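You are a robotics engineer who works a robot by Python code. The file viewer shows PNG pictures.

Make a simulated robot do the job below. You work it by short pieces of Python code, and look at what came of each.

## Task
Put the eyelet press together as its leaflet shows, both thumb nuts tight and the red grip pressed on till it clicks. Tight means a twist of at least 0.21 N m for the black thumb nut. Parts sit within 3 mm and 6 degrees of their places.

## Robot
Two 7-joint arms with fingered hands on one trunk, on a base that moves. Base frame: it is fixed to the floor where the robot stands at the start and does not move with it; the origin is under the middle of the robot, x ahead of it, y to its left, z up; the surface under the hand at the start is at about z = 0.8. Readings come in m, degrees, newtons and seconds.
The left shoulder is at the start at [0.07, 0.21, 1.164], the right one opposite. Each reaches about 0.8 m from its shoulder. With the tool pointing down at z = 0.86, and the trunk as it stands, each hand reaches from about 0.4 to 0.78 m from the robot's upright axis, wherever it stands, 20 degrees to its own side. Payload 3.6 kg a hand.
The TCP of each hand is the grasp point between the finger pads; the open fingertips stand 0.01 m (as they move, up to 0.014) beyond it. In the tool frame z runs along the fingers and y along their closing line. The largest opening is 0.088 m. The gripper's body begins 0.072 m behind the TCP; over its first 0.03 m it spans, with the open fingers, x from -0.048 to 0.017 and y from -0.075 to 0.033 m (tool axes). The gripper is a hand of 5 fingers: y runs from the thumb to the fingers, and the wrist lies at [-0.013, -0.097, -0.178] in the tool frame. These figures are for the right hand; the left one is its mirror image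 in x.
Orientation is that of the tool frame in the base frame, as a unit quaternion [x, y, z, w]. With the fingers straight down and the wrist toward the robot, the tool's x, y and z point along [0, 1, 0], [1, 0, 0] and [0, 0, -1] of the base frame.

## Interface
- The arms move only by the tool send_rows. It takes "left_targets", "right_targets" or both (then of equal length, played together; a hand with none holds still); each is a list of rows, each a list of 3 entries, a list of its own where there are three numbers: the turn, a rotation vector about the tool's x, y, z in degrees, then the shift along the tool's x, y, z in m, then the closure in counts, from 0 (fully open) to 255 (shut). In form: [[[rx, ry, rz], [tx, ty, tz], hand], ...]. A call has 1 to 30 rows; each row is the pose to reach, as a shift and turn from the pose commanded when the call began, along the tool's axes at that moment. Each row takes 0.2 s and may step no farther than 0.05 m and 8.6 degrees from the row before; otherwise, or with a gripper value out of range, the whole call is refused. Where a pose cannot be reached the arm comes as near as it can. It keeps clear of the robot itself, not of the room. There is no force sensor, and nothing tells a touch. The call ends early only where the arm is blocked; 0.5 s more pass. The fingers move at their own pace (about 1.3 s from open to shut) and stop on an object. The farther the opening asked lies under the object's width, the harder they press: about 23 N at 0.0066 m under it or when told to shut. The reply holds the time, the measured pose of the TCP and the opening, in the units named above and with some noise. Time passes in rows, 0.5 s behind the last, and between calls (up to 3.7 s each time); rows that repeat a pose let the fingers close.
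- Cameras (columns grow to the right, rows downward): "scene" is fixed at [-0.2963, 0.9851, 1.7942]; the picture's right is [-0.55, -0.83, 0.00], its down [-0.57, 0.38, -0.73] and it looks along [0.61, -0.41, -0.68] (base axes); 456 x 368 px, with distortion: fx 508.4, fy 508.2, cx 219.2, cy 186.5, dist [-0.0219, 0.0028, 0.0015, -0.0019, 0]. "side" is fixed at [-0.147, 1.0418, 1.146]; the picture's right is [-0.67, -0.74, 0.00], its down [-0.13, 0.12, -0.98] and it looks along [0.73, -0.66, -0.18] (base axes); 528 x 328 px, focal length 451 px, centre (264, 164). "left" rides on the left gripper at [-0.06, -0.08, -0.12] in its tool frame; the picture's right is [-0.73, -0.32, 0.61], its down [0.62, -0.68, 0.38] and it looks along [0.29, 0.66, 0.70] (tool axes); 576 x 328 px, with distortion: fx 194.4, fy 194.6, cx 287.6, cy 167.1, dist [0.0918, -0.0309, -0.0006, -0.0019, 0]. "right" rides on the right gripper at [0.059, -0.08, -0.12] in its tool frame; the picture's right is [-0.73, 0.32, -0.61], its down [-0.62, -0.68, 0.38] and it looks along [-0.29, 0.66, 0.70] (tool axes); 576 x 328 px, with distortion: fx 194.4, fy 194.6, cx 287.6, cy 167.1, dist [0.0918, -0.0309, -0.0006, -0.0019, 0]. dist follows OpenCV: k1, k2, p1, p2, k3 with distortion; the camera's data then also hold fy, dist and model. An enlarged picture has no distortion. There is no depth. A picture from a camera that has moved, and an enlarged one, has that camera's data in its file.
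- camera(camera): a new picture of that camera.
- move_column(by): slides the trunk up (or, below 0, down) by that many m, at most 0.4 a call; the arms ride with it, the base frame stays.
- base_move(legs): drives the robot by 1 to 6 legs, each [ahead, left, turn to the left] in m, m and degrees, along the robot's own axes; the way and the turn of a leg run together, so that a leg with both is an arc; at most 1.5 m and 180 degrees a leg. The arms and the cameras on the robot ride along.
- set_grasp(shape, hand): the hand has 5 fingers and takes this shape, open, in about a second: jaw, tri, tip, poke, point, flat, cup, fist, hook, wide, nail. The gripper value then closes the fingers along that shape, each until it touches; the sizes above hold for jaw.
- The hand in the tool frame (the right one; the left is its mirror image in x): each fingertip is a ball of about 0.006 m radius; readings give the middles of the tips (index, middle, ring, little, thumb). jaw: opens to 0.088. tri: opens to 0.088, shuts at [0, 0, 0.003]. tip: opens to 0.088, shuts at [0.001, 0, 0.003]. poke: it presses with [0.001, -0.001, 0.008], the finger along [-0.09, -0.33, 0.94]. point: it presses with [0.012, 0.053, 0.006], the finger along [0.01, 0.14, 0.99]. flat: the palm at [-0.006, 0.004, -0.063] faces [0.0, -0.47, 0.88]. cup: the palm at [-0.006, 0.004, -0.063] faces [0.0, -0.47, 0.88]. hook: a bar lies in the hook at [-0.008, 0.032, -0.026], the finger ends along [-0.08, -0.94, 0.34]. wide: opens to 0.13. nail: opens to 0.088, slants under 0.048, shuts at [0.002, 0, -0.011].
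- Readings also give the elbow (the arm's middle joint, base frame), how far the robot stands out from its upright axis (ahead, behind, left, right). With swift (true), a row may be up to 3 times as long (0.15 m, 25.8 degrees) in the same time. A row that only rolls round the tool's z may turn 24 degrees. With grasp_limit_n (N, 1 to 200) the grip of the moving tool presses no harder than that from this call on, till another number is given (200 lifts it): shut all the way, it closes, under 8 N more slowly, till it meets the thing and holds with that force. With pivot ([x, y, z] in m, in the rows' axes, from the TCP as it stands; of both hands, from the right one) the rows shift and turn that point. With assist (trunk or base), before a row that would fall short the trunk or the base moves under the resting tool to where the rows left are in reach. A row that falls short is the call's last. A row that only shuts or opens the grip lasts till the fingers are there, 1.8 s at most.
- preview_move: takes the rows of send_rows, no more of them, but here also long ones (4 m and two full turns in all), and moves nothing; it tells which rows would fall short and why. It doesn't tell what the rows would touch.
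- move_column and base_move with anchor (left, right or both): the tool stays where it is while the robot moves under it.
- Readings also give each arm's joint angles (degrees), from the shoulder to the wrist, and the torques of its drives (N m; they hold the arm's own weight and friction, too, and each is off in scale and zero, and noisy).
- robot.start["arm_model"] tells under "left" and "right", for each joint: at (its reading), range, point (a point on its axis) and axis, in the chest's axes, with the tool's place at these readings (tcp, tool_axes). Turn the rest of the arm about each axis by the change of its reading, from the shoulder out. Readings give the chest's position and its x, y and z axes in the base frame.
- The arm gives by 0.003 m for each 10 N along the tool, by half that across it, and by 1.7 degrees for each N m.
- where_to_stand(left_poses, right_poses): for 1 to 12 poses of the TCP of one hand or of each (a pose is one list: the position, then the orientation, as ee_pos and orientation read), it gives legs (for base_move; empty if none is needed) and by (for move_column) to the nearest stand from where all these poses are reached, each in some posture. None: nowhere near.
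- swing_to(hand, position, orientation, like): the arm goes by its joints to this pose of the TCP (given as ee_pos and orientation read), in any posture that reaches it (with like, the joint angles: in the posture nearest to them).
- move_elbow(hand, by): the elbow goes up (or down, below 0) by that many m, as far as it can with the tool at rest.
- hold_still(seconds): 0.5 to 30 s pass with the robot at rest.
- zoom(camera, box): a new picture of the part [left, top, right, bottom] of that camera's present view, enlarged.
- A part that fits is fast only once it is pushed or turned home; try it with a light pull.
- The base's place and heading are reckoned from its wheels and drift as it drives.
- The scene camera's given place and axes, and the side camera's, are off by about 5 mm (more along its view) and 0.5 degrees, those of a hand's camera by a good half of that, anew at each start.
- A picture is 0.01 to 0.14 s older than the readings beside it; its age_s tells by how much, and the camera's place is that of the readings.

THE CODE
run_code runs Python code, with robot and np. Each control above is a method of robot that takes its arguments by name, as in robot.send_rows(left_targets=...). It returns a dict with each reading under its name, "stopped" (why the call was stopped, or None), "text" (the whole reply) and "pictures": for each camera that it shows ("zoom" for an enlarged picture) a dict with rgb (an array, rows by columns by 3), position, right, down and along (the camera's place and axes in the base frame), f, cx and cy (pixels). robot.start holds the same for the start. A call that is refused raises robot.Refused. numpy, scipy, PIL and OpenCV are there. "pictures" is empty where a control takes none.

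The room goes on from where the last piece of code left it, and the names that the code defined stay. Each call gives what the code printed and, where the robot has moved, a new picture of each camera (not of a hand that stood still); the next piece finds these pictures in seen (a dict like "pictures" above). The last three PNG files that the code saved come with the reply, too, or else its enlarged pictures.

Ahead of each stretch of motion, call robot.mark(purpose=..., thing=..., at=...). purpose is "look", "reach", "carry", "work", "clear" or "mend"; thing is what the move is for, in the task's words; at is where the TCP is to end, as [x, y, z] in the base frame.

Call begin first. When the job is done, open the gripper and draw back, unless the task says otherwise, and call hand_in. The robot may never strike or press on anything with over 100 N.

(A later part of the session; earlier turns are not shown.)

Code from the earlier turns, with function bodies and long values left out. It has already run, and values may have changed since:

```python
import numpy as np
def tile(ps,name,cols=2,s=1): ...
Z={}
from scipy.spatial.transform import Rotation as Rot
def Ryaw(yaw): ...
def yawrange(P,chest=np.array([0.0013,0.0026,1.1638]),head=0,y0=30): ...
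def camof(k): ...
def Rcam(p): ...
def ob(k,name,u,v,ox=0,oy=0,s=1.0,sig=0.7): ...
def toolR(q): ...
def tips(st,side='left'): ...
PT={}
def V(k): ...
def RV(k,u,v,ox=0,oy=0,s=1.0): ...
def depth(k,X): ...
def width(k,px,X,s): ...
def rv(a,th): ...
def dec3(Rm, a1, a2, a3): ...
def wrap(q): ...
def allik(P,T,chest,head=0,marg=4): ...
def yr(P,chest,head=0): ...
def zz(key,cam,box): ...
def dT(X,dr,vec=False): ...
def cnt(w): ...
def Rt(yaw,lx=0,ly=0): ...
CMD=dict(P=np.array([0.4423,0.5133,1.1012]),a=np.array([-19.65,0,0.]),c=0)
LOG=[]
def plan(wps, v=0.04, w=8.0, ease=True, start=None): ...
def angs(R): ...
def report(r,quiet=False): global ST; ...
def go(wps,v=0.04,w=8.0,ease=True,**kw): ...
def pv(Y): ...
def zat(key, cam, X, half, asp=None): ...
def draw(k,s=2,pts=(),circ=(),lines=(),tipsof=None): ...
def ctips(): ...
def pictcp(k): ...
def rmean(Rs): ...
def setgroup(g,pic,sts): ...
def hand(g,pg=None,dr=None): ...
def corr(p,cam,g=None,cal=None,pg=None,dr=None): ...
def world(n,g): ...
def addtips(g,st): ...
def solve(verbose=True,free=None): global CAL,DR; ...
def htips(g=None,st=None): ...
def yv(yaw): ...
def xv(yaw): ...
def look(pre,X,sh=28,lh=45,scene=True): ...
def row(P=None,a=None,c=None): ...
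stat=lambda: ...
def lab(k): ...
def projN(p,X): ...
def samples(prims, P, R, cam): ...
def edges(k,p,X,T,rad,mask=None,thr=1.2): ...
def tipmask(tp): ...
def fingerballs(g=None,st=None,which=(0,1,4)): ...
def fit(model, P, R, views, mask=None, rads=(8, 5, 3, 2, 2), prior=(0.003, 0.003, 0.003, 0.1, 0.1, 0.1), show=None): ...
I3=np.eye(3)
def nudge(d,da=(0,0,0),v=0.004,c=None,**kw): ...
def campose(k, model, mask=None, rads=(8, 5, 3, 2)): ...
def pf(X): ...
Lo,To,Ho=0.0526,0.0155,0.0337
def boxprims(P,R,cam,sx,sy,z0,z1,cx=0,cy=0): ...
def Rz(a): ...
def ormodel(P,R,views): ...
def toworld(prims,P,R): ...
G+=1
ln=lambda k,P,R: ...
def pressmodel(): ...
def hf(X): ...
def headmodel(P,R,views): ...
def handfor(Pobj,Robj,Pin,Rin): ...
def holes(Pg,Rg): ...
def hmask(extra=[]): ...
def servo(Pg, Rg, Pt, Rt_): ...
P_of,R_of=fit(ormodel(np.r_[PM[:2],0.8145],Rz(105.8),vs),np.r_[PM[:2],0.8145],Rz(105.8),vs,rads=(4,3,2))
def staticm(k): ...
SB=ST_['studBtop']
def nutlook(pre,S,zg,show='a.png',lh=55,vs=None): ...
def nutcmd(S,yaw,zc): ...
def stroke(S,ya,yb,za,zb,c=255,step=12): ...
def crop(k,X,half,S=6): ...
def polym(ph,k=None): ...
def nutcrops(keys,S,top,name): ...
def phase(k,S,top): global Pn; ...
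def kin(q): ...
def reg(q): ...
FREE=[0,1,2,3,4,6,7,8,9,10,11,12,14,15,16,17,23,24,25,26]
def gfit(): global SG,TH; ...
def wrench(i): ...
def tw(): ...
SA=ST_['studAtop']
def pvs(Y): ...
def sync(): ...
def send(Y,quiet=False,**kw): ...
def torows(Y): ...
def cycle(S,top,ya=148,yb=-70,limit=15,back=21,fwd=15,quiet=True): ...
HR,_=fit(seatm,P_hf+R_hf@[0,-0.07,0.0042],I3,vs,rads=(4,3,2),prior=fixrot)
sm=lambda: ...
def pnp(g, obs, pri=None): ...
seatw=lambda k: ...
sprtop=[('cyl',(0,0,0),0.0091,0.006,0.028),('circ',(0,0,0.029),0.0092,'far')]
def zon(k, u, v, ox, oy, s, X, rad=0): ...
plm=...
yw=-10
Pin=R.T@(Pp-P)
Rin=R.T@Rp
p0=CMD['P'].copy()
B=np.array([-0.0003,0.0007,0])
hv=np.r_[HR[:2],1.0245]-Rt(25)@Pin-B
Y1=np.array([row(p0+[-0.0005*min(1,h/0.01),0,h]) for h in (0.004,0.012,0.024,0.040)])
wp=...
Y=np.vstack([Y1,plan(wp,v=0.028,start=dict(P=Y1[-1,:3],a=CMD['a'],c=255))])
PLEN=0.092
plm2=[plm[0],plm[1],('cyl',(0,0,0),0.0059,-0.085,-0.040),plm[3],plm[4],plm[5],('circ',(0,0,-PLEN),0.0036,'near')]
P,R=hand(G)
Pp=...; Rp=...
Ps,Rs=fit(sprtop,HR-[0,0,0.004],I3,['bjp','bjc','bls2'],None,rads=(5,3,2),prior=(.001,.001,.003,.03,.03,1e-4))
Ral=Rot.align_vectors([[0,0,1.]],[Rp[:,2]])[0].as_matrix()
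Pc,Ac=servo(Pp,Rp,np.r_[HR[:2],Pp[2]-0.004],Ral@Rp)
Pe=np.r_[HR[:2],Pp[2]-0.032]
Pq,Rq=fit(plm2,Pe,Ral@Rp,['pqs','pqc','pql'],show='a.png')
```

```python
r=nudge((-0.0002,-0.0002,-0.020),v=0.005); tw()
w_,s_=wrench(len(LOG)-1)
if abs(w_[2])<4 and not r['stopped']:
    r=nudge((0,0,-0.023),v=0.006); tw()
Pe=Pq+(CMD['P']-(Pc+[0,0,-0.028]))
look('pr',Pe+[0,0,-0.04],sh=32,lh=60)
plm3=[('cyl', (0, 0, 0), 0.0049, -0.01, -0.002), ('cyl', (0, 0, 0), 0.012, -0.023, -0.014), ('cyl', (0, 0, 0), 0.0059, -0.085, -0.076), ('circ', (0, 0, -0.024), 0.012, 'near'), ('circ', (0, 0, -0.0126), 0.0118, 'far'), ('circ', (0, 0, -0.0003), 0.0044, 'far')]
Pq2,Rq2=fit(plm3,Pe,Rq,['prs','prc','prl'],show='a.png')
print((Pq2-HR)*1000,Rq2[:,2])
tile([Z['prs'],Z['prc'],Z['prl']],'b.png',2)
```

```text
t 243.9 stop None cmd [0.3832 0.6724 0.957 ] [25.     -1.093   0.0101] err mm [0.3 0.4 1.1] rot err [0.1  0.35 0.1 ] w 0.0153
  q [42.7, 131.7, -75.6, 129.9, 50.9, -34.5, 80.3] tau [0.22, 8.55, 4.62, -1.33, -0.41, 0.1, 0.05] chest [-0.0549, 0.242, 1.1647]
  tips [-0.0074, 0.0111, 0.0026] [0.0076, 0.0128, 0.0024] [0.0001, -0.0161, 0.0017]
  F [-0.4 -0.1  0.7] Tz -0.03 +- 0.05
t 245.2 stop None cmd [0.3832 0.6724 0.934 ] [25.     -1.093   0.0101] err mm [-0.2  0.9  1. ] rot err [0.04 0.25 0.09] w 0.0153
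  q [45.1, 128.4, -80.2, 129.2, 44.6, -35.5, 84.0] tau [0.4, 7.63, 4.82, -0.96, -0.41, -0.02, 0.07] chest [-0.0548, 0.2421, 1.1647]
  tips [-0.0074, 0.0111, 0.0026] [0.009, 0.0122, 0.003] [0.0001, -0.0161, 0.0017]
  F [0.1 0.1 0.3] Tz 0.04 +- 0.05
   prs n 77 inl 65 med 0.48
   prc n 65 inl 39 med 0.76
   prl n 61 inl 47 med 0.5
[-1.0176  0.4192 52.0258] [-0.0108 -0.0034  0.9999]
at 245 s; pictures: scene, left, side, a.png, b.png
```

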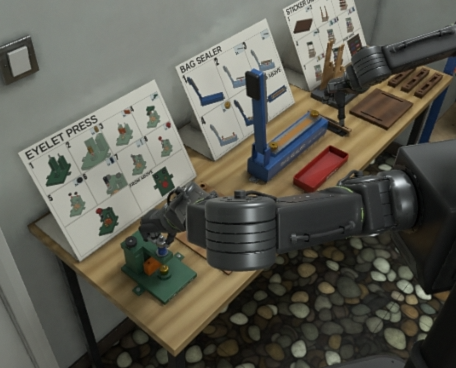

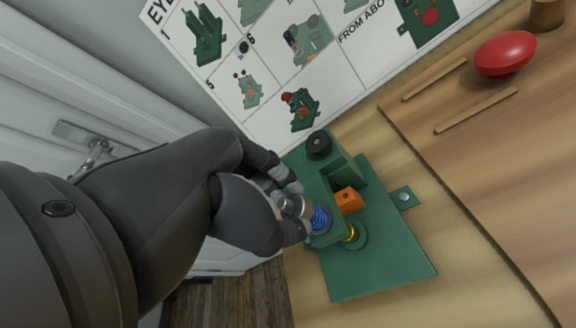

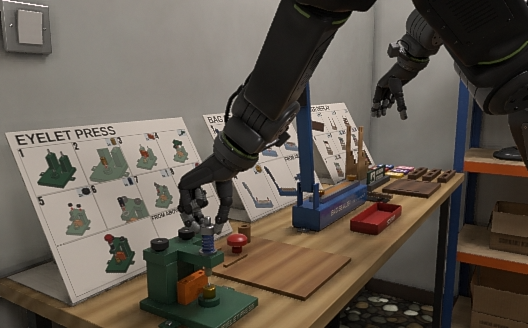

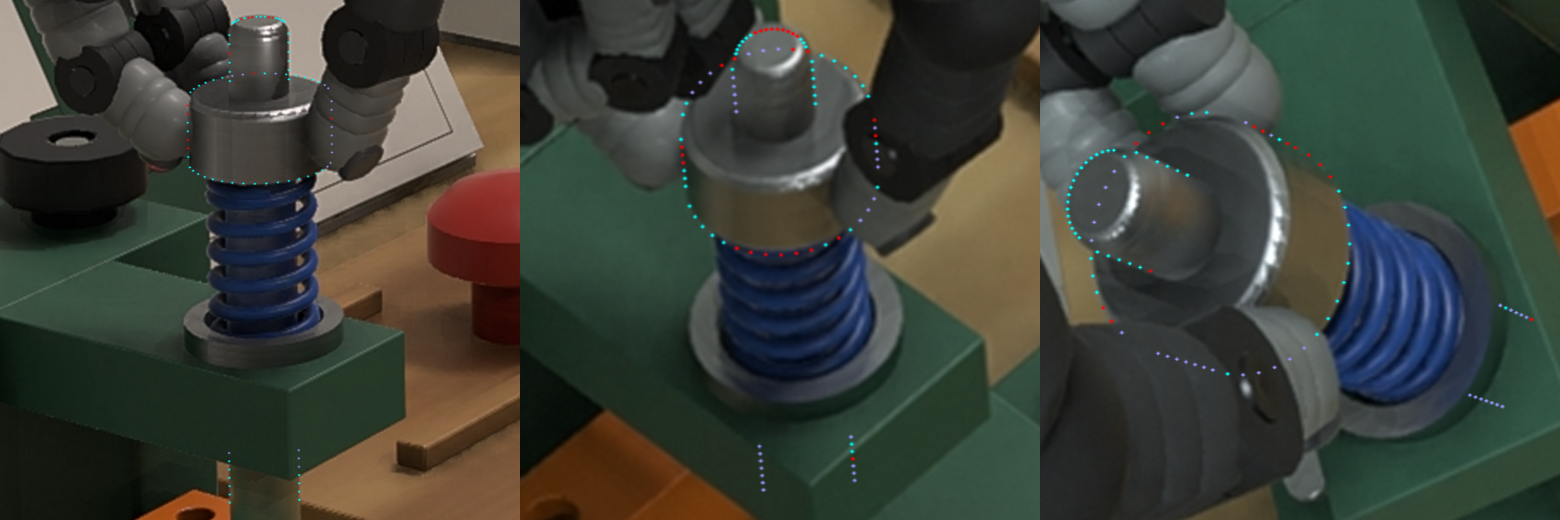

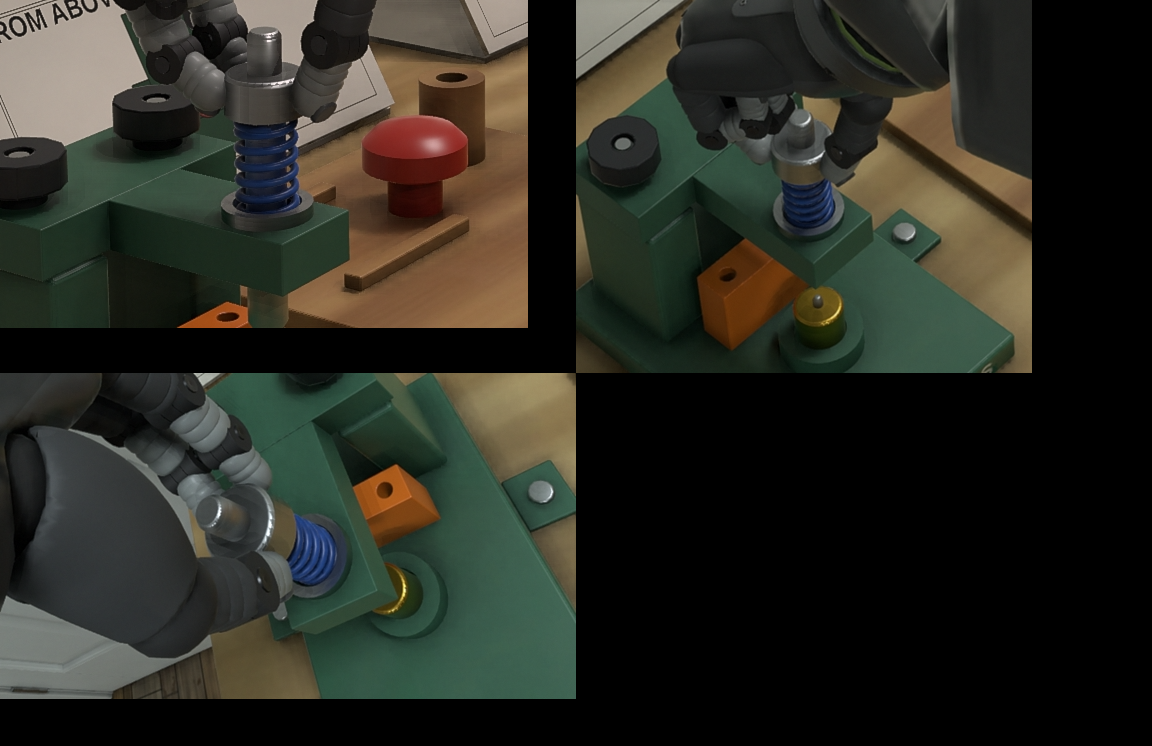

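```python
RG=np.array([0.5355,0.499,0.825])
zat('rgs','side',RG,27); zat('rgl','left',RG,40)
print([k for k in ['bjp','bgs','bls2','bls','pls','plc','yl','zl','l5','c2','s2'] if k in Z])
ims=[draw(k,1.5,pts=[[0.5355,0.499,0.841],[0.5355,0.499,0.8086]],circ=[((0.5355,0.499,0.823),0.021),((0.5355,0.499,0.832),0.021),((0.5355,0.499,0.8086),0.0109)]) for k in ['rgs','rgl','plc','bjp','bgs','pls']]
tile(ims,'a.png',2)
```

```text
['bjp', 'bgs', 'bls2', 'bls', 'pls', 'plc', 'yl', 'zl', 'l5', 'c2', 's2']
at 245 s; pictures: a.png
```

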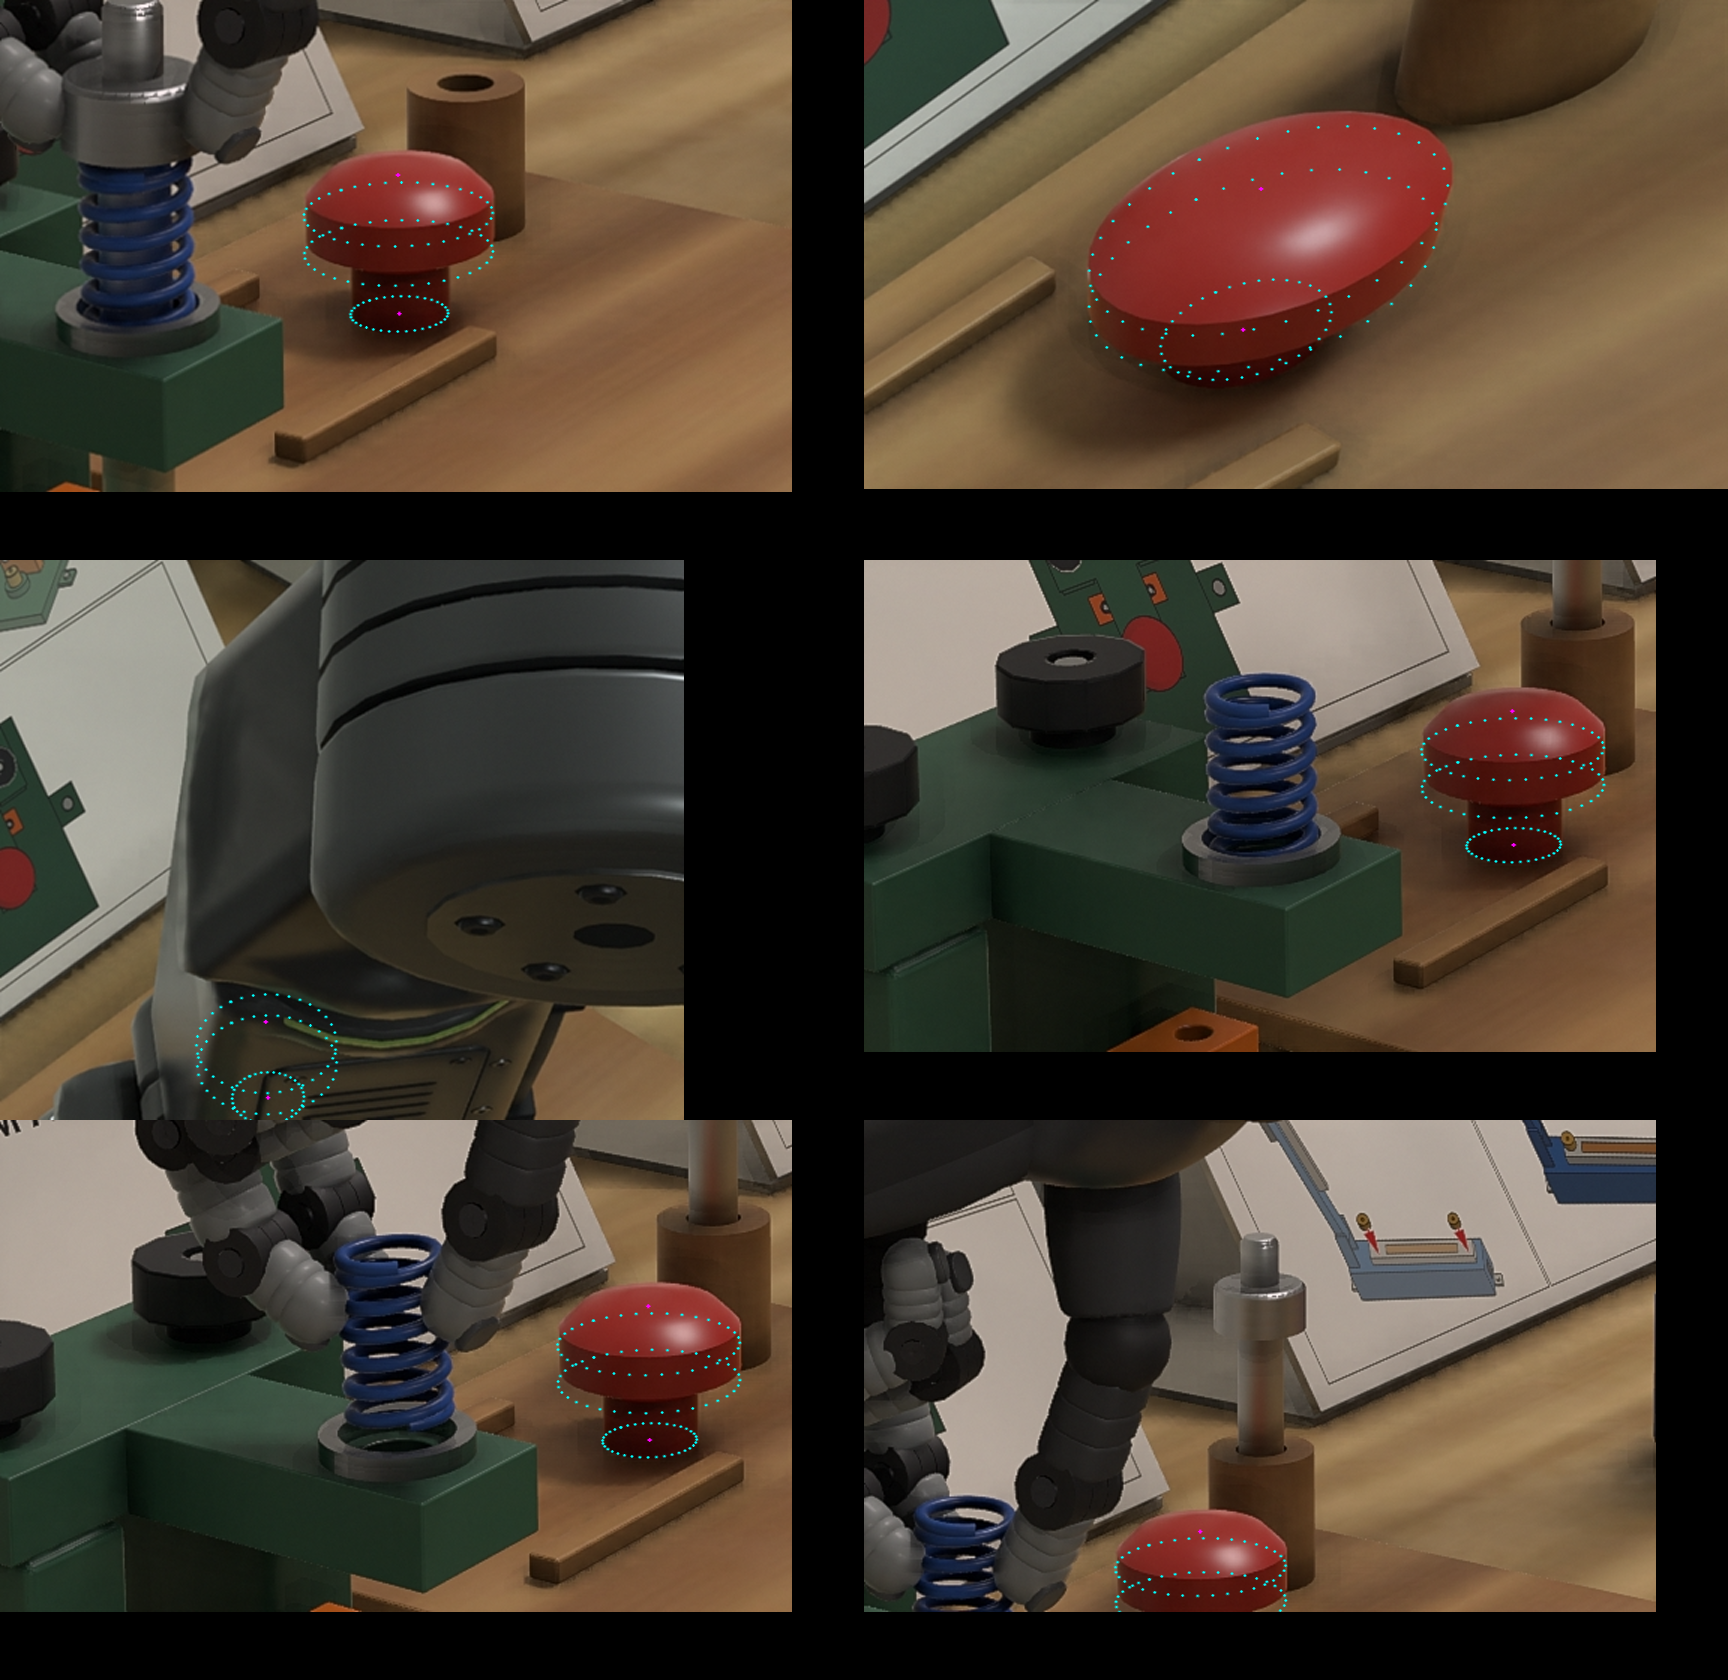

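```python
rgm=[('cyl',(0,0,0),0.011,0.001,0.008),('circ',(0,0,0),0.011,'near'),('cyl',(0,0,0),0.021,0.019,0.027),('circ',(0,0,0.018),0.021,'near'),('circ',(0,0,0.028),0.021,'near')]
ims=[draw(k,1.5,pts=[[0.5355,0.499,0.8446]],circ=[((0.5355,0.499,0.8266),0.021),((0.5355,0.499,0.8366),0.021),((0.5355,0.499,0.8086),0.0109)]) for k in ['yl','zl','l5','c2']]
tile(ims,'b.png',2)
Pg,Rg=fit(rgm,[0.5355,0.499,0.8086],I3,['rgs','rgl','bjp'],prior=(0.003,0.003,0.003,0.001,0.001,0.001),show='a.png'); print(Pg)
```

```text
rgs n 76 inl 65 med 0.26
   rgl n 67 inl 62 med 0.25
   bjp n 76 inl 65 med 0.49
[0.5337 0.4998 0.809 ]
at 245 s; pictures: b.png, a.png
```

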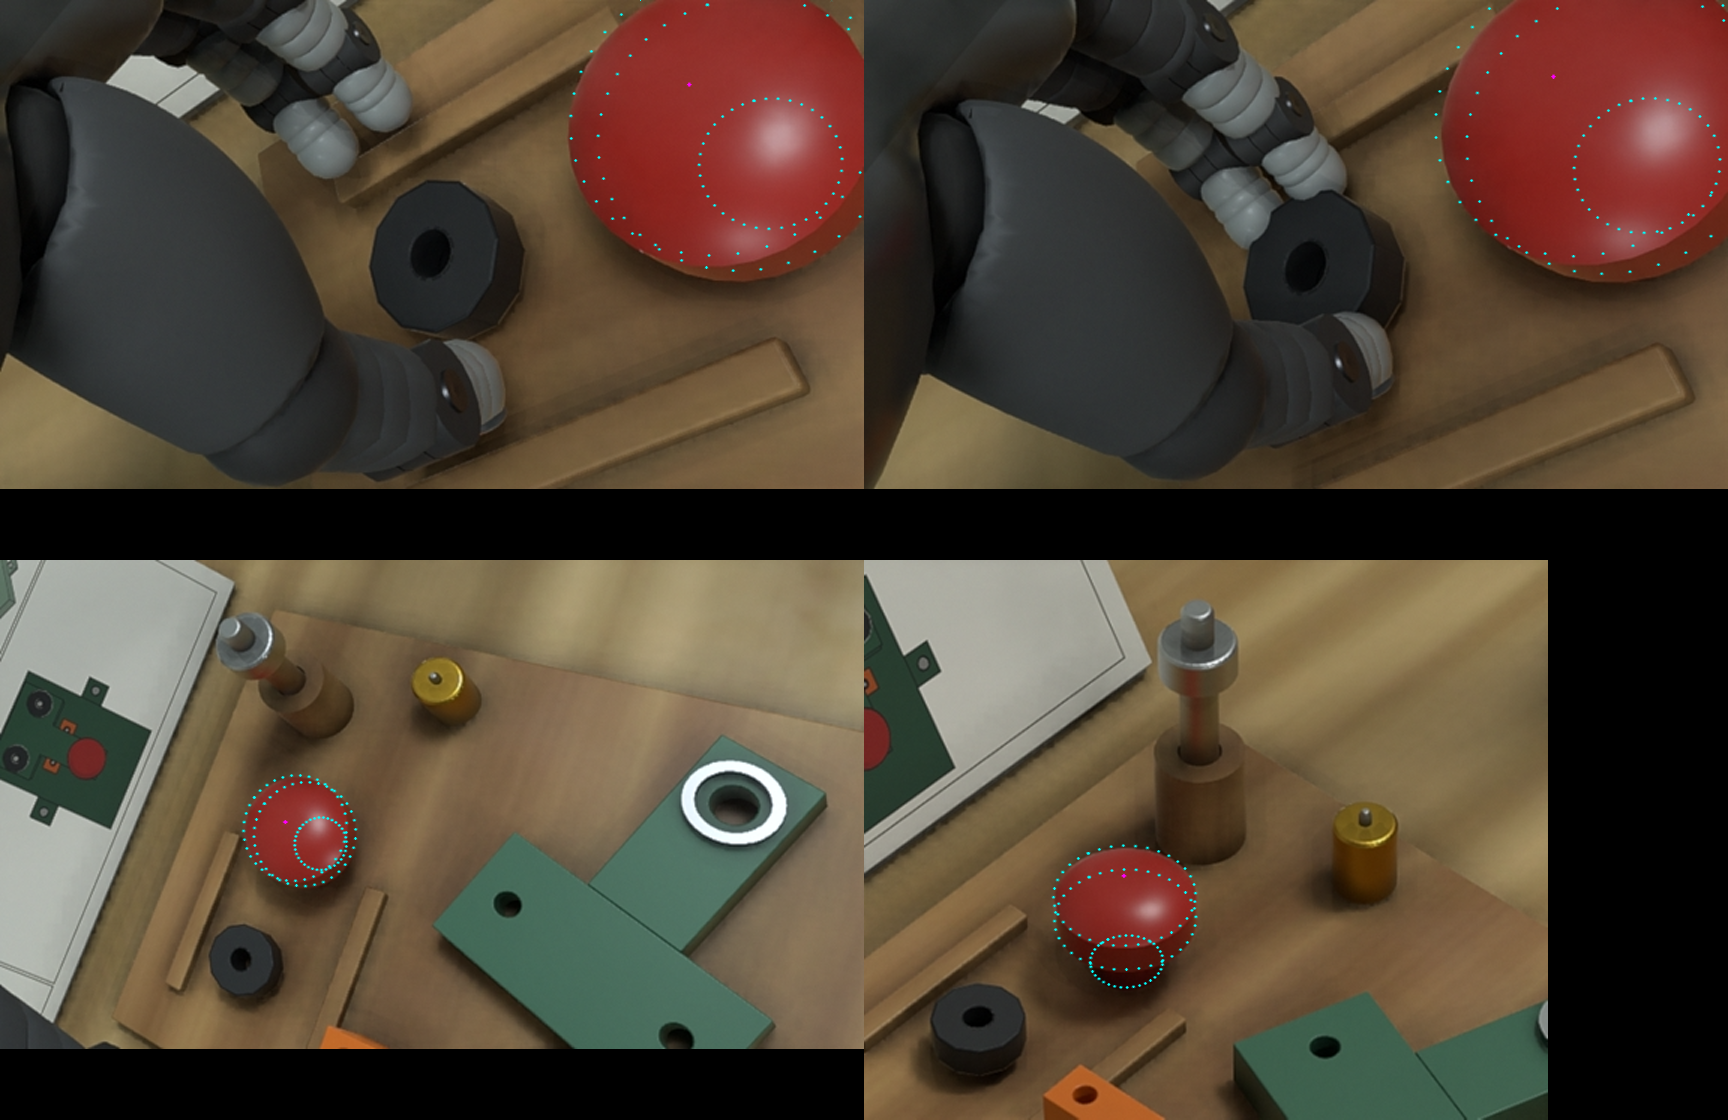

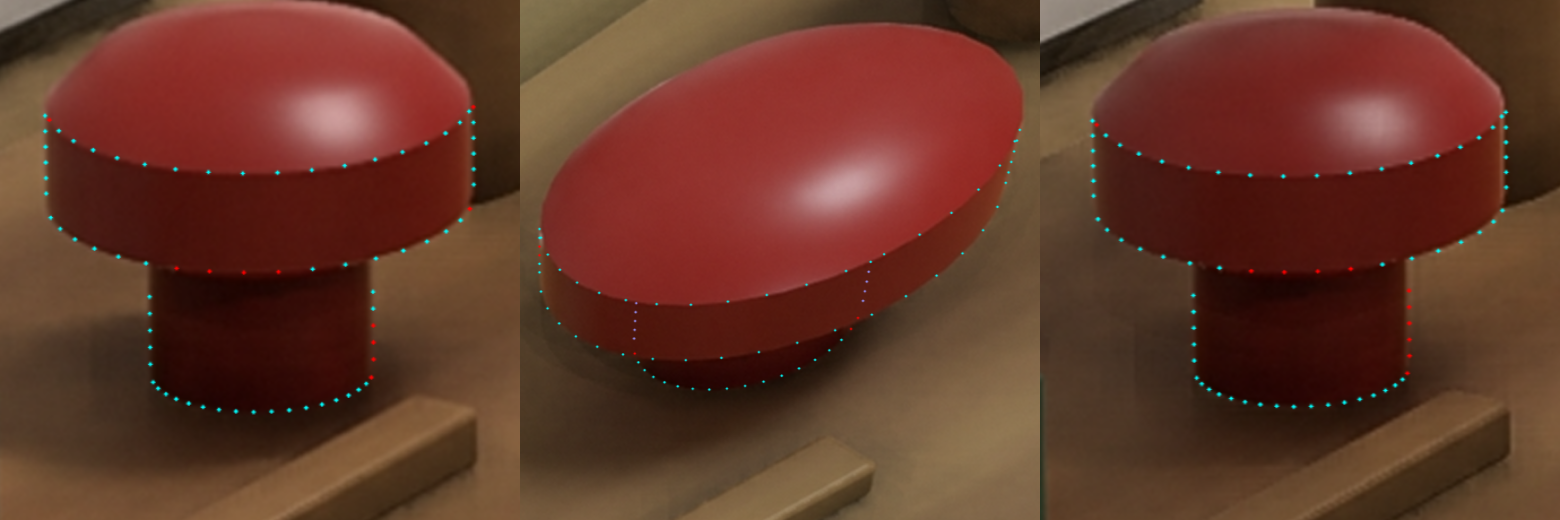

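```python
Pg,Rg=fit(rgm,Pg,I3,['rgs','rgl','bjp','c2','yl','zl'],prior=(0.003,0.003,0.003,0.001,0.001,0.001)); print(Pg)
RG=Pg.copy()
P1=CMD['P']+[0.0005,-0.0002,-0.0015]; A1=CMD['a'].copy()
Ag=np.array([25.,0,0]); Pg1=np.r_[RG[:2]-0.0005*xv(25)[:2]+0.0005*yv(25)[:2],0.862]
s0=dict(P=P1,a=A1,c=cnt(0.038))
Y=plan([(P1+[0,0,0.03],A1,cnt(0.040)),(P1+[0.012,-0.016,0.05],Ag,cnt(0.048)),(Pg1+[-0.02,0.025,0.065],Ag,cnt(0.058)),(Pg1+[0,0,0.02],Ag,cnt(0.058)),(Pg1,Ag,cnt(0.058))],0.03,6,True,s0)
print(len(Y),pvs(Y)[:300]); print(np.round(Y,4))
```

```text
rgs n 76 inl 71 med 0.27
   rgl n 65 inl 49 med 0.74
   bjp n 76 inl 70 med 0.48
   c2 n 66 inl 57 med 0.5
   yl n 29 inl 27 med 0.48
   zl n 16 inl 6 med 1.02
[0.534  0.4996 0.8088]
13 every row is in reach
[[  0.3837   0.6722   0.9467  25.      -1.093    0.0101 143.6366]
 [  0.3868   0.6679   0.9735  25.      -0.6766   0.0063 129.8553]
 [  0.4024   0.648    0.9822  25.       0.       0.     112.0895]
 [  0.4208   0.6268   0.9787  25.       0.       0.     104.0924]
 [  0.4394   0.6064   0.9727  25.       0.       0.      98.2543]
 [  0.458    0.5865   0.9651  25.       0.       0.      93.8317]
 [  0.4762   0.5671   0.9558  25.       0.       0.      90.5199]
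 [  0.4939   0.548    0.9447  25.       0.       0.      88.2283]
 [  0.5104   0.5294   0.9313  25.       0.       0.      87.068 ]
 [  0.5244   0.5124   0.9136  25.       0.       0.      87.    ]
 [  0.5338   0.5004   0.8901  25.       0.       0.      87.    ]
 [  0.5347   0.4994   0.8714  25.       0.       0.      87.    ]
 [  0.5347   0.4994   0.862   25.       0.       0.      87.    ]]
at 245 s; pictures: scene, side
```

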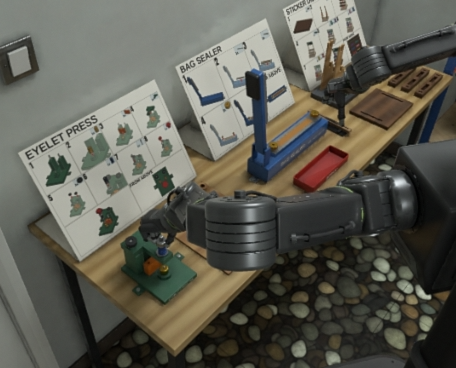

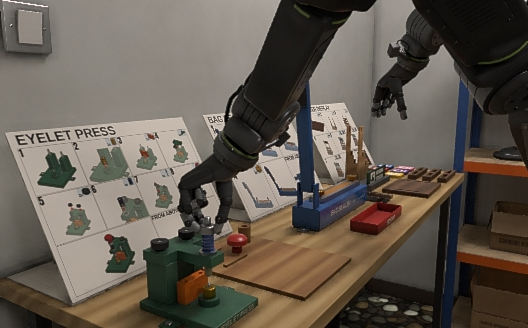

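```python
r=go([(P1,A1,255)],v=0.004,ease=False); tw()
robot.mark(purpose="clear",thing="steel plunger",at=[float(P1[0]),float(P1[1]),float(P1[2]+0.045)])
r=send([row(c=cnt(0.038))],grasp_limit_n=200)
robot.mark(purpose="reach",thing="red grip",at=[float(Pg1[0]),float(Pg1[1]),0.835])
Y=plan([(P1+[0,0,0.03],A1,cnt(0.040)),(P1+[0.012,-0.016,0.05],Ag,cnt(0.048)),(Pg1+[-0.02,0.025,0.065],Ag,cnt(0.058)),(Pg1+[0,0,0.02],Ag,cnt(0.058)),(Pg1,Ag,cnt(0.058))],0.025,6,True)
r=send(Y); tw()
look('ra',RG+[0,0,0.03],sh=28,lh=70)
zat('rap','side',HR+[0,0,0.0],40); zat('raq','scene',HR+[0,0,0.01],31)
ims=[draw(k,1.5,circ=[(RG+[0,0,0.018],0.021),(RG+[0,0,0.028],0.021)],tipsof=htips()) for k in ['ras','ral']]+[draw(k,1.5,circ=[(HR+[0,0,0.0265],0.012),(HR+[0,0,0.0505],0.0049)]) for k in ['rap','raq']]
tile(ims,'a.png',2)
```

```text
t 245.6 stop None cmd [0.3837 0.6722 0.9325] [25.     -1.093   0.0101] err mm [-0.2  0.2  1.5] rot err [0.04 0.25 0.09] w 0.0153
  q [45.2, 128.2, -80.4, 129.1, 44.3, -35.5, 84.1] tau [0.21, 7.63, 4.97, -1.25, -0.42, 0.14, 0.06] chest [-0.0549, 0.242, 1.1647]
  tips [-0.0074, 0.0111, 0.0026] [0.009, 0.0122, 0.003] [0.0001, -0.0161, 0.0017]
  F [ 1.1  0.6 -0.3] Tz -0.02 +- 0.05
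t 247.4 stop None cmd [0.3837 0.6722 0.9325] [25.     -1.093   0.0101] err mm [2.5 0.4 1. ] rot err [0.1  0.35 0.1 ] w 0.0373
  q [45.2, 128.0, -80.3, 129.0, 44.3, -35.5, 84.1] tau [-0.41, 7.7, 4.79, -0.97, -0.25, 0.06, 0.05] chest [-0.055, 0.2419, 1.1647]
  tips [-0.0077, 0.0249, 0.0042] [0.0076, 0.025, 0.0029] [0.0011, -0.026, 0.0026]
t 251.1 stop None cmd [0.5347 0.4994 0.862 ] [25.  0.  0.] err mm [-0.3 -0.9  0.1] rot err [-0.1   0.06  0.09] w 0.0584
  q [27.9, 76.8, -43.4, 111.9, 36.0, -74.2, 84.0] tau [6.27, 9.55, 6.04, 1.54, -0.44, 0.1, 0.07] chest [-0.0554, 0.2425, 1.1659]
  tips [-0.007, 0.0335, 0.0036] [0.0069, 0.0361, 0.0027] [-0.0003, -0.0347, 0.0032]
  F [-0.2 -0.1 -0.2] Tz -0.01 +- 0.05
at 251 s; pictures: scene, left, side, a.png
```

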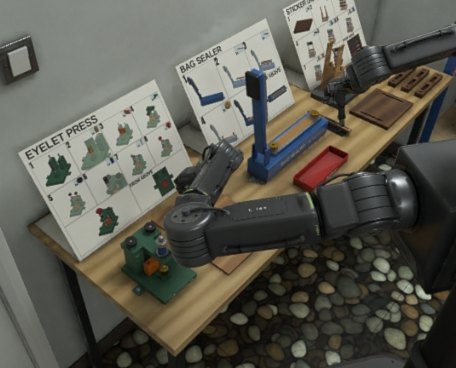

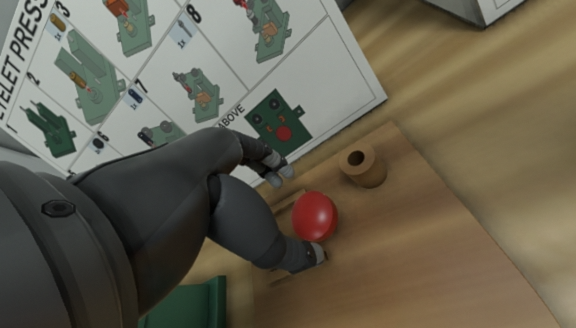

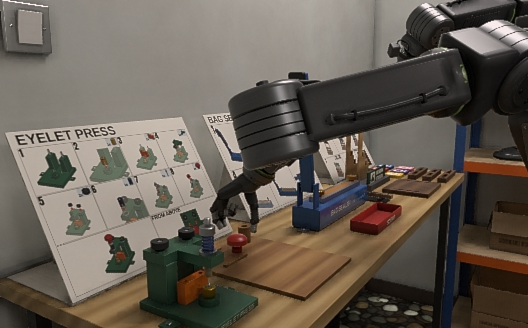

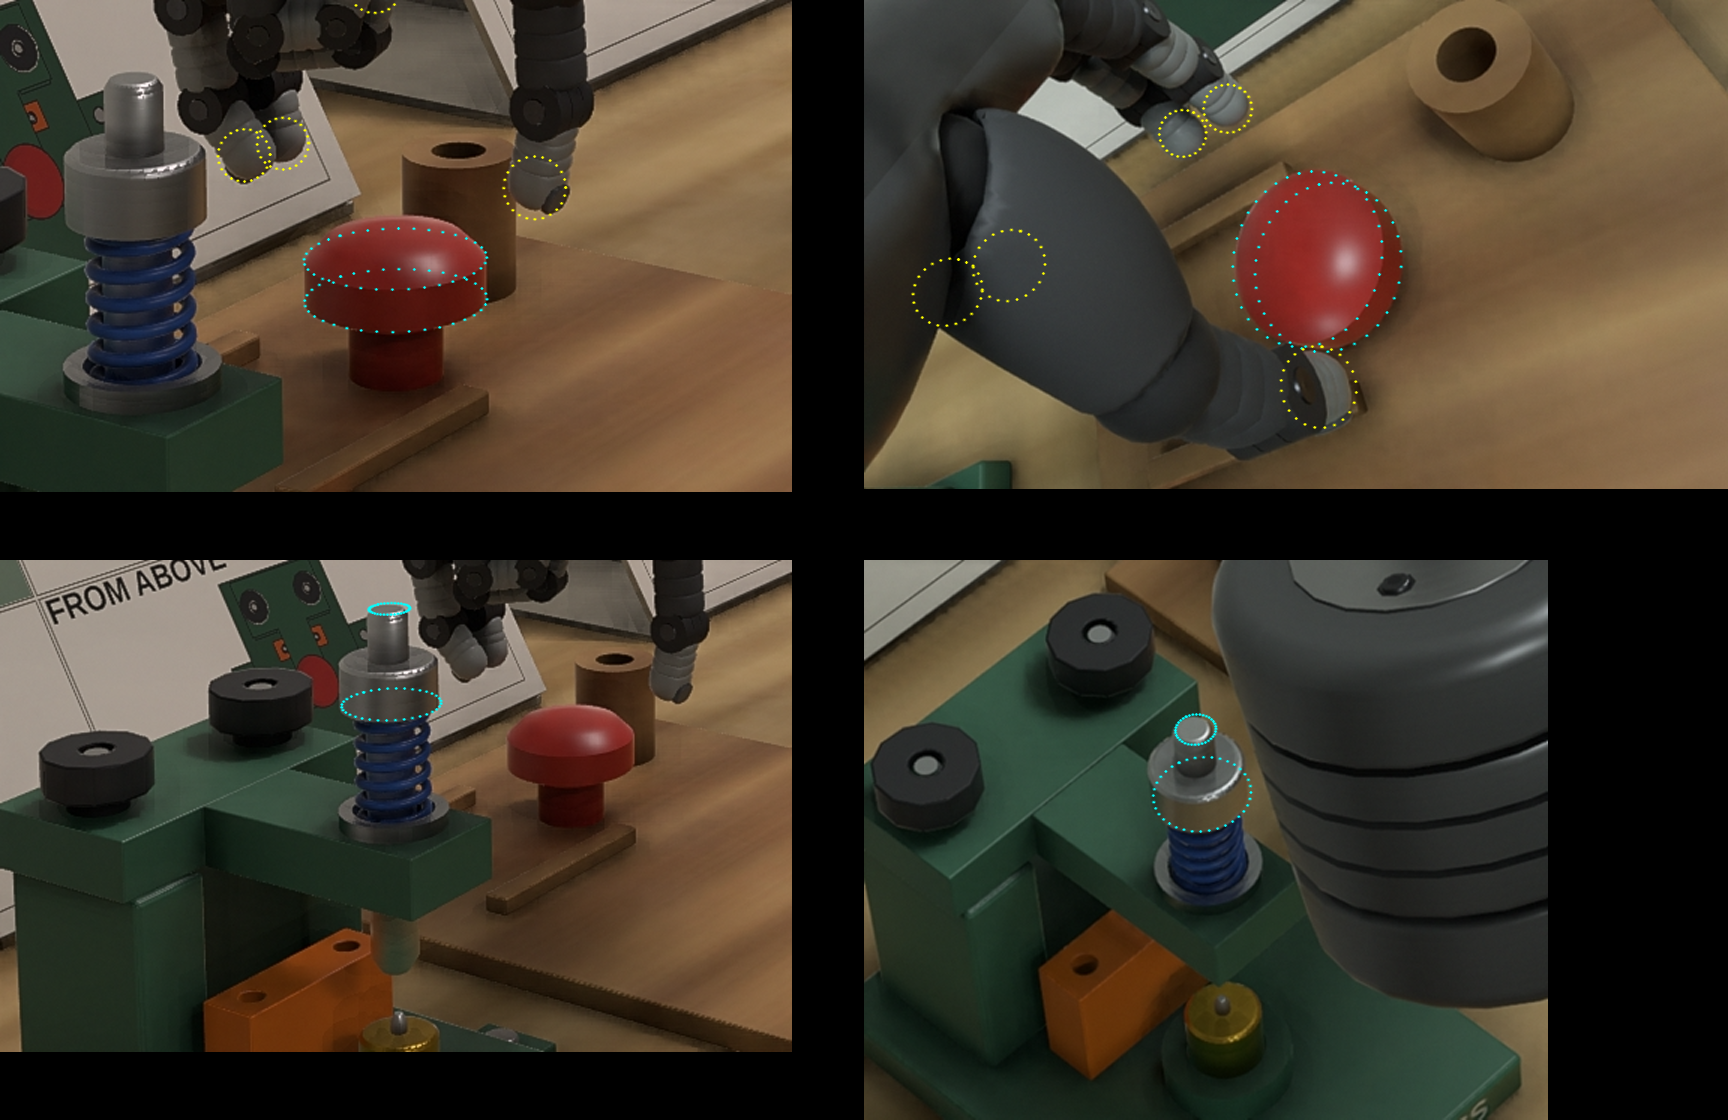

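```python
zat('rap2','side',HR+[0,0,0.02],27)
PL,RL=fit(plm2,HR+[0,0,0.0505],I3,['rap','rap2','raq'],show='a.png'); print((PL-HR)*1000,RL[:,2],(PL+RL@[0,0,-0.092]-HR)*1000)
Pg,Rg=fit(rgm,RG,I3,['ras','ral'],prior=(0.003,0.003,0.003,0.001,0.001,0.001)); print(Pg)
Ph,Rh=hand(G); print('grip in tool',Rh.T@(Pg+[0,0,0.023]-Ph))
a=robot.zoom(camera='left',box=[140,0,330,108])['pictures']['zoom']; b=robot.zoom(camera='side',box=[75,228,162,282])['pictures']['zoom']
tile([a,b],'b.png',1,2)
```

```text
rap n 132 inl 118 med 0.32
   rap2 n 91 inl 64 med 0.56
   raq n 107 inl 79 med 0.63
[ 0.0939  0.6387 50.2829] [-0.0002  0.0022  1.    ] [  0.1142   0.4344 -41.7169]
   ras n 76 inl 68 med 0.25
   ral n 52 inl 51 med 0.25
[0.5345 0.4994 0.8087]
grip in tool [-0.      0.0008  0.0298]
at 251 s; pictures: a.png, b.png
```

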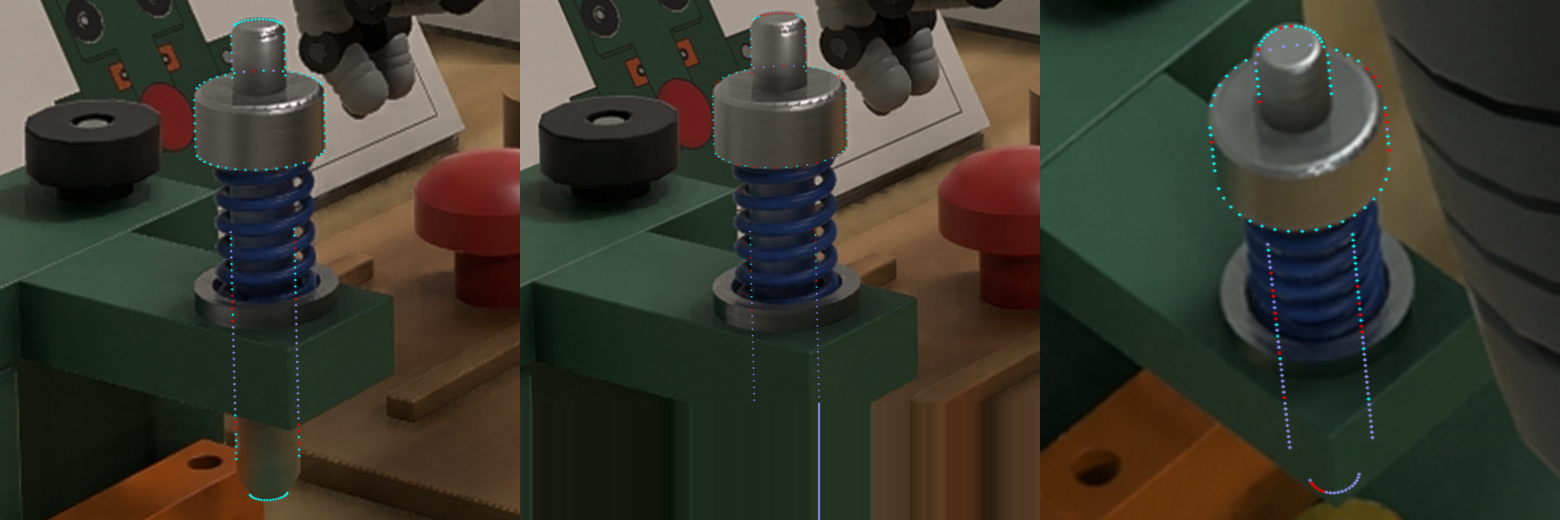

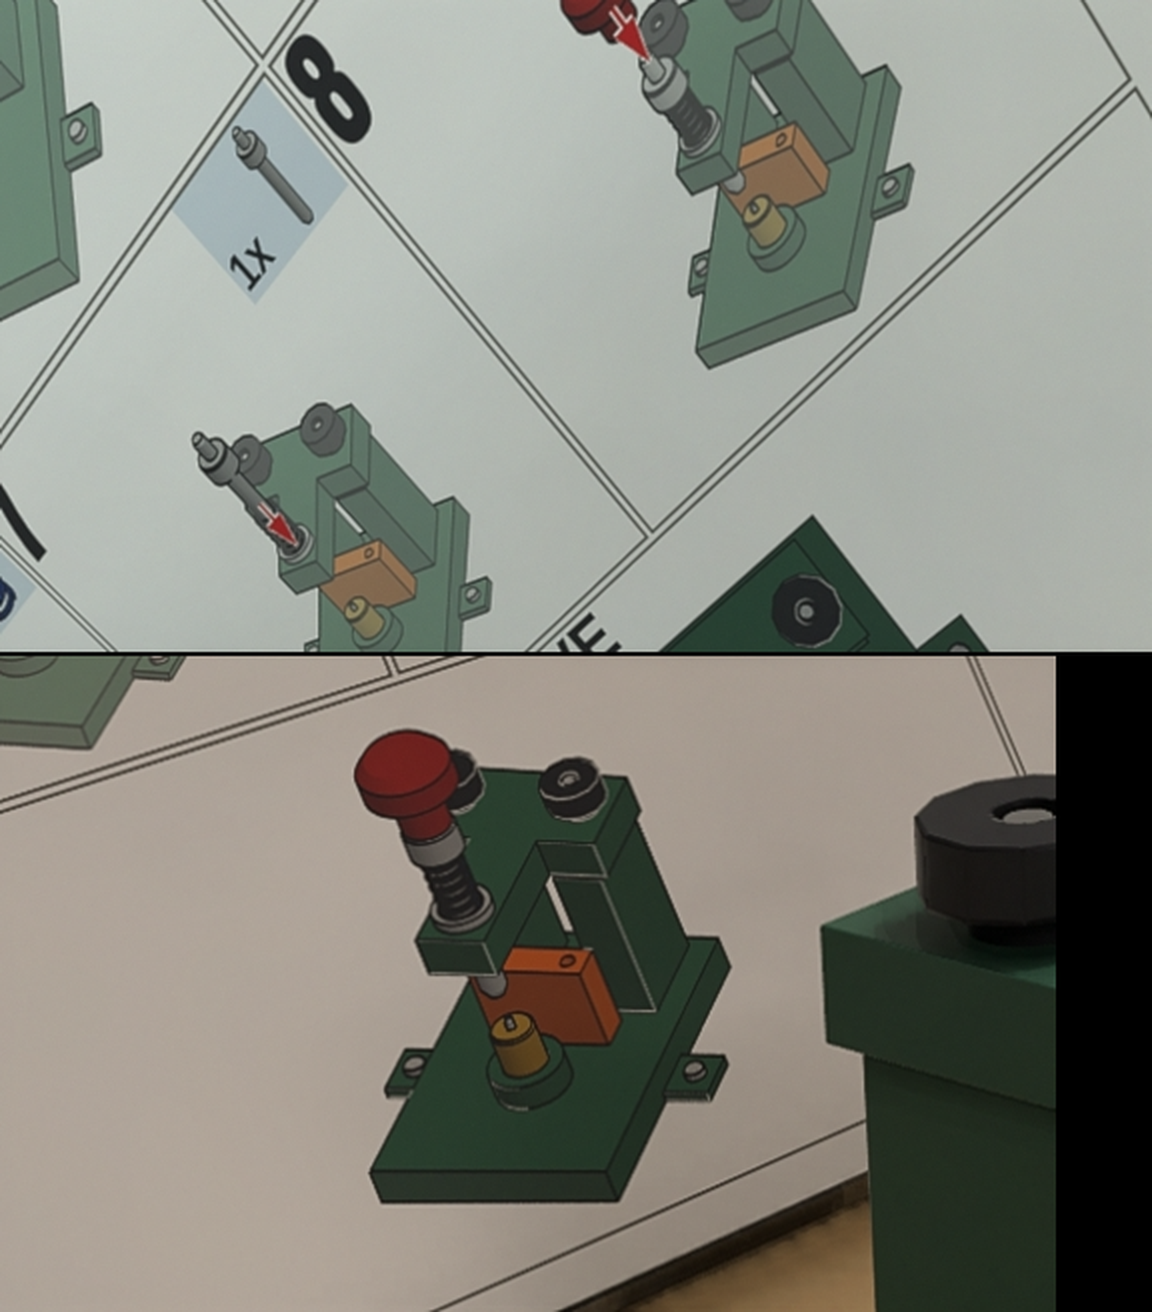

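```python
d=Rh.T@(Pg+[0,0,0.023]-Ph)-np.array([0.0,0.0,0.004]); dw=Rh@d; print(dw)
r=go([(CMD['P']+dw,Ag,cnt(0.054))],v=0.012)
r=send([row(c=255)],grasp_limit_n=22); tw()
look('rb',RG+[0,0,0.025],sh=28,lh=60,scene=False)
Pg2,Rg2=fit(rgm,Pg,I3,['rbs','rbl'],show='a.png'); print(Pg2,Rg2[:,2])
Ph,Rh=hand(G); print('grip in tool',Rh.T@(Pg2+Rg2@[0,0,0.023]-Ph))
tile([draw(k,1.5,tipsof=htips()) for k in ['rbs','rbl']],'b.png',2)
```

```text
[ 0.0007  0.0003 -0.0258]
t 252.3 stop None cmd [0.5354 0.4997 0.8362] [25.  0.  0.] err mm [-1.8  0.4  1.4] rot err [-0.1   0.06  0.09] w 0.0551
  q [26.0, 74.9, -44.6, 109.4, 33.0, -71.7, 85.2] tau [6.41, 9.12, 5.78, 1.88, -0.55, 0.1, 0.09] chest [-0.0554, 0.2426, 1.1659]
  tips [-0.0072, 0.0328, 0.0046] [0.0066, 0.0324, 0.0033] [0.0, -0.0342, 0.0032]
t 253.7 stop None cmd [0.5354 0.4997 0.8362] [25.  0.  0.] err mm [-1.9  0.5  1.2] rot err [-0.1   0.06  0.09] w 0.0343
  q [26.0, 74.9, -44.6, 109.4, 33.0, -71.6, 85.2] tau [6.79, 8.97, 5.96, 1.83, -0.52, 0.02, 0.04] chest [-0.0553, 0.2426, 1.1659]
  tips [-0.0073, 0.0221, 0.0028] [0.0085, 0.0208, 0.0027] [0.0004, -0.0258, 0.0026]
  F [-0.4 -0.2  0.3] Tz -0.0 +- 0.05
   rbs n 60 inl 52 med 0.46
   rbl n 42 inl 33 med 0.47
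[0.5326 0.499  0.8097] [-0.0005  0.0134  0.9999]
grip in tool [-0.0006 -0.0013  0.0041]
at 254 s; pictures: scene, left, side, a.png, b.png
```

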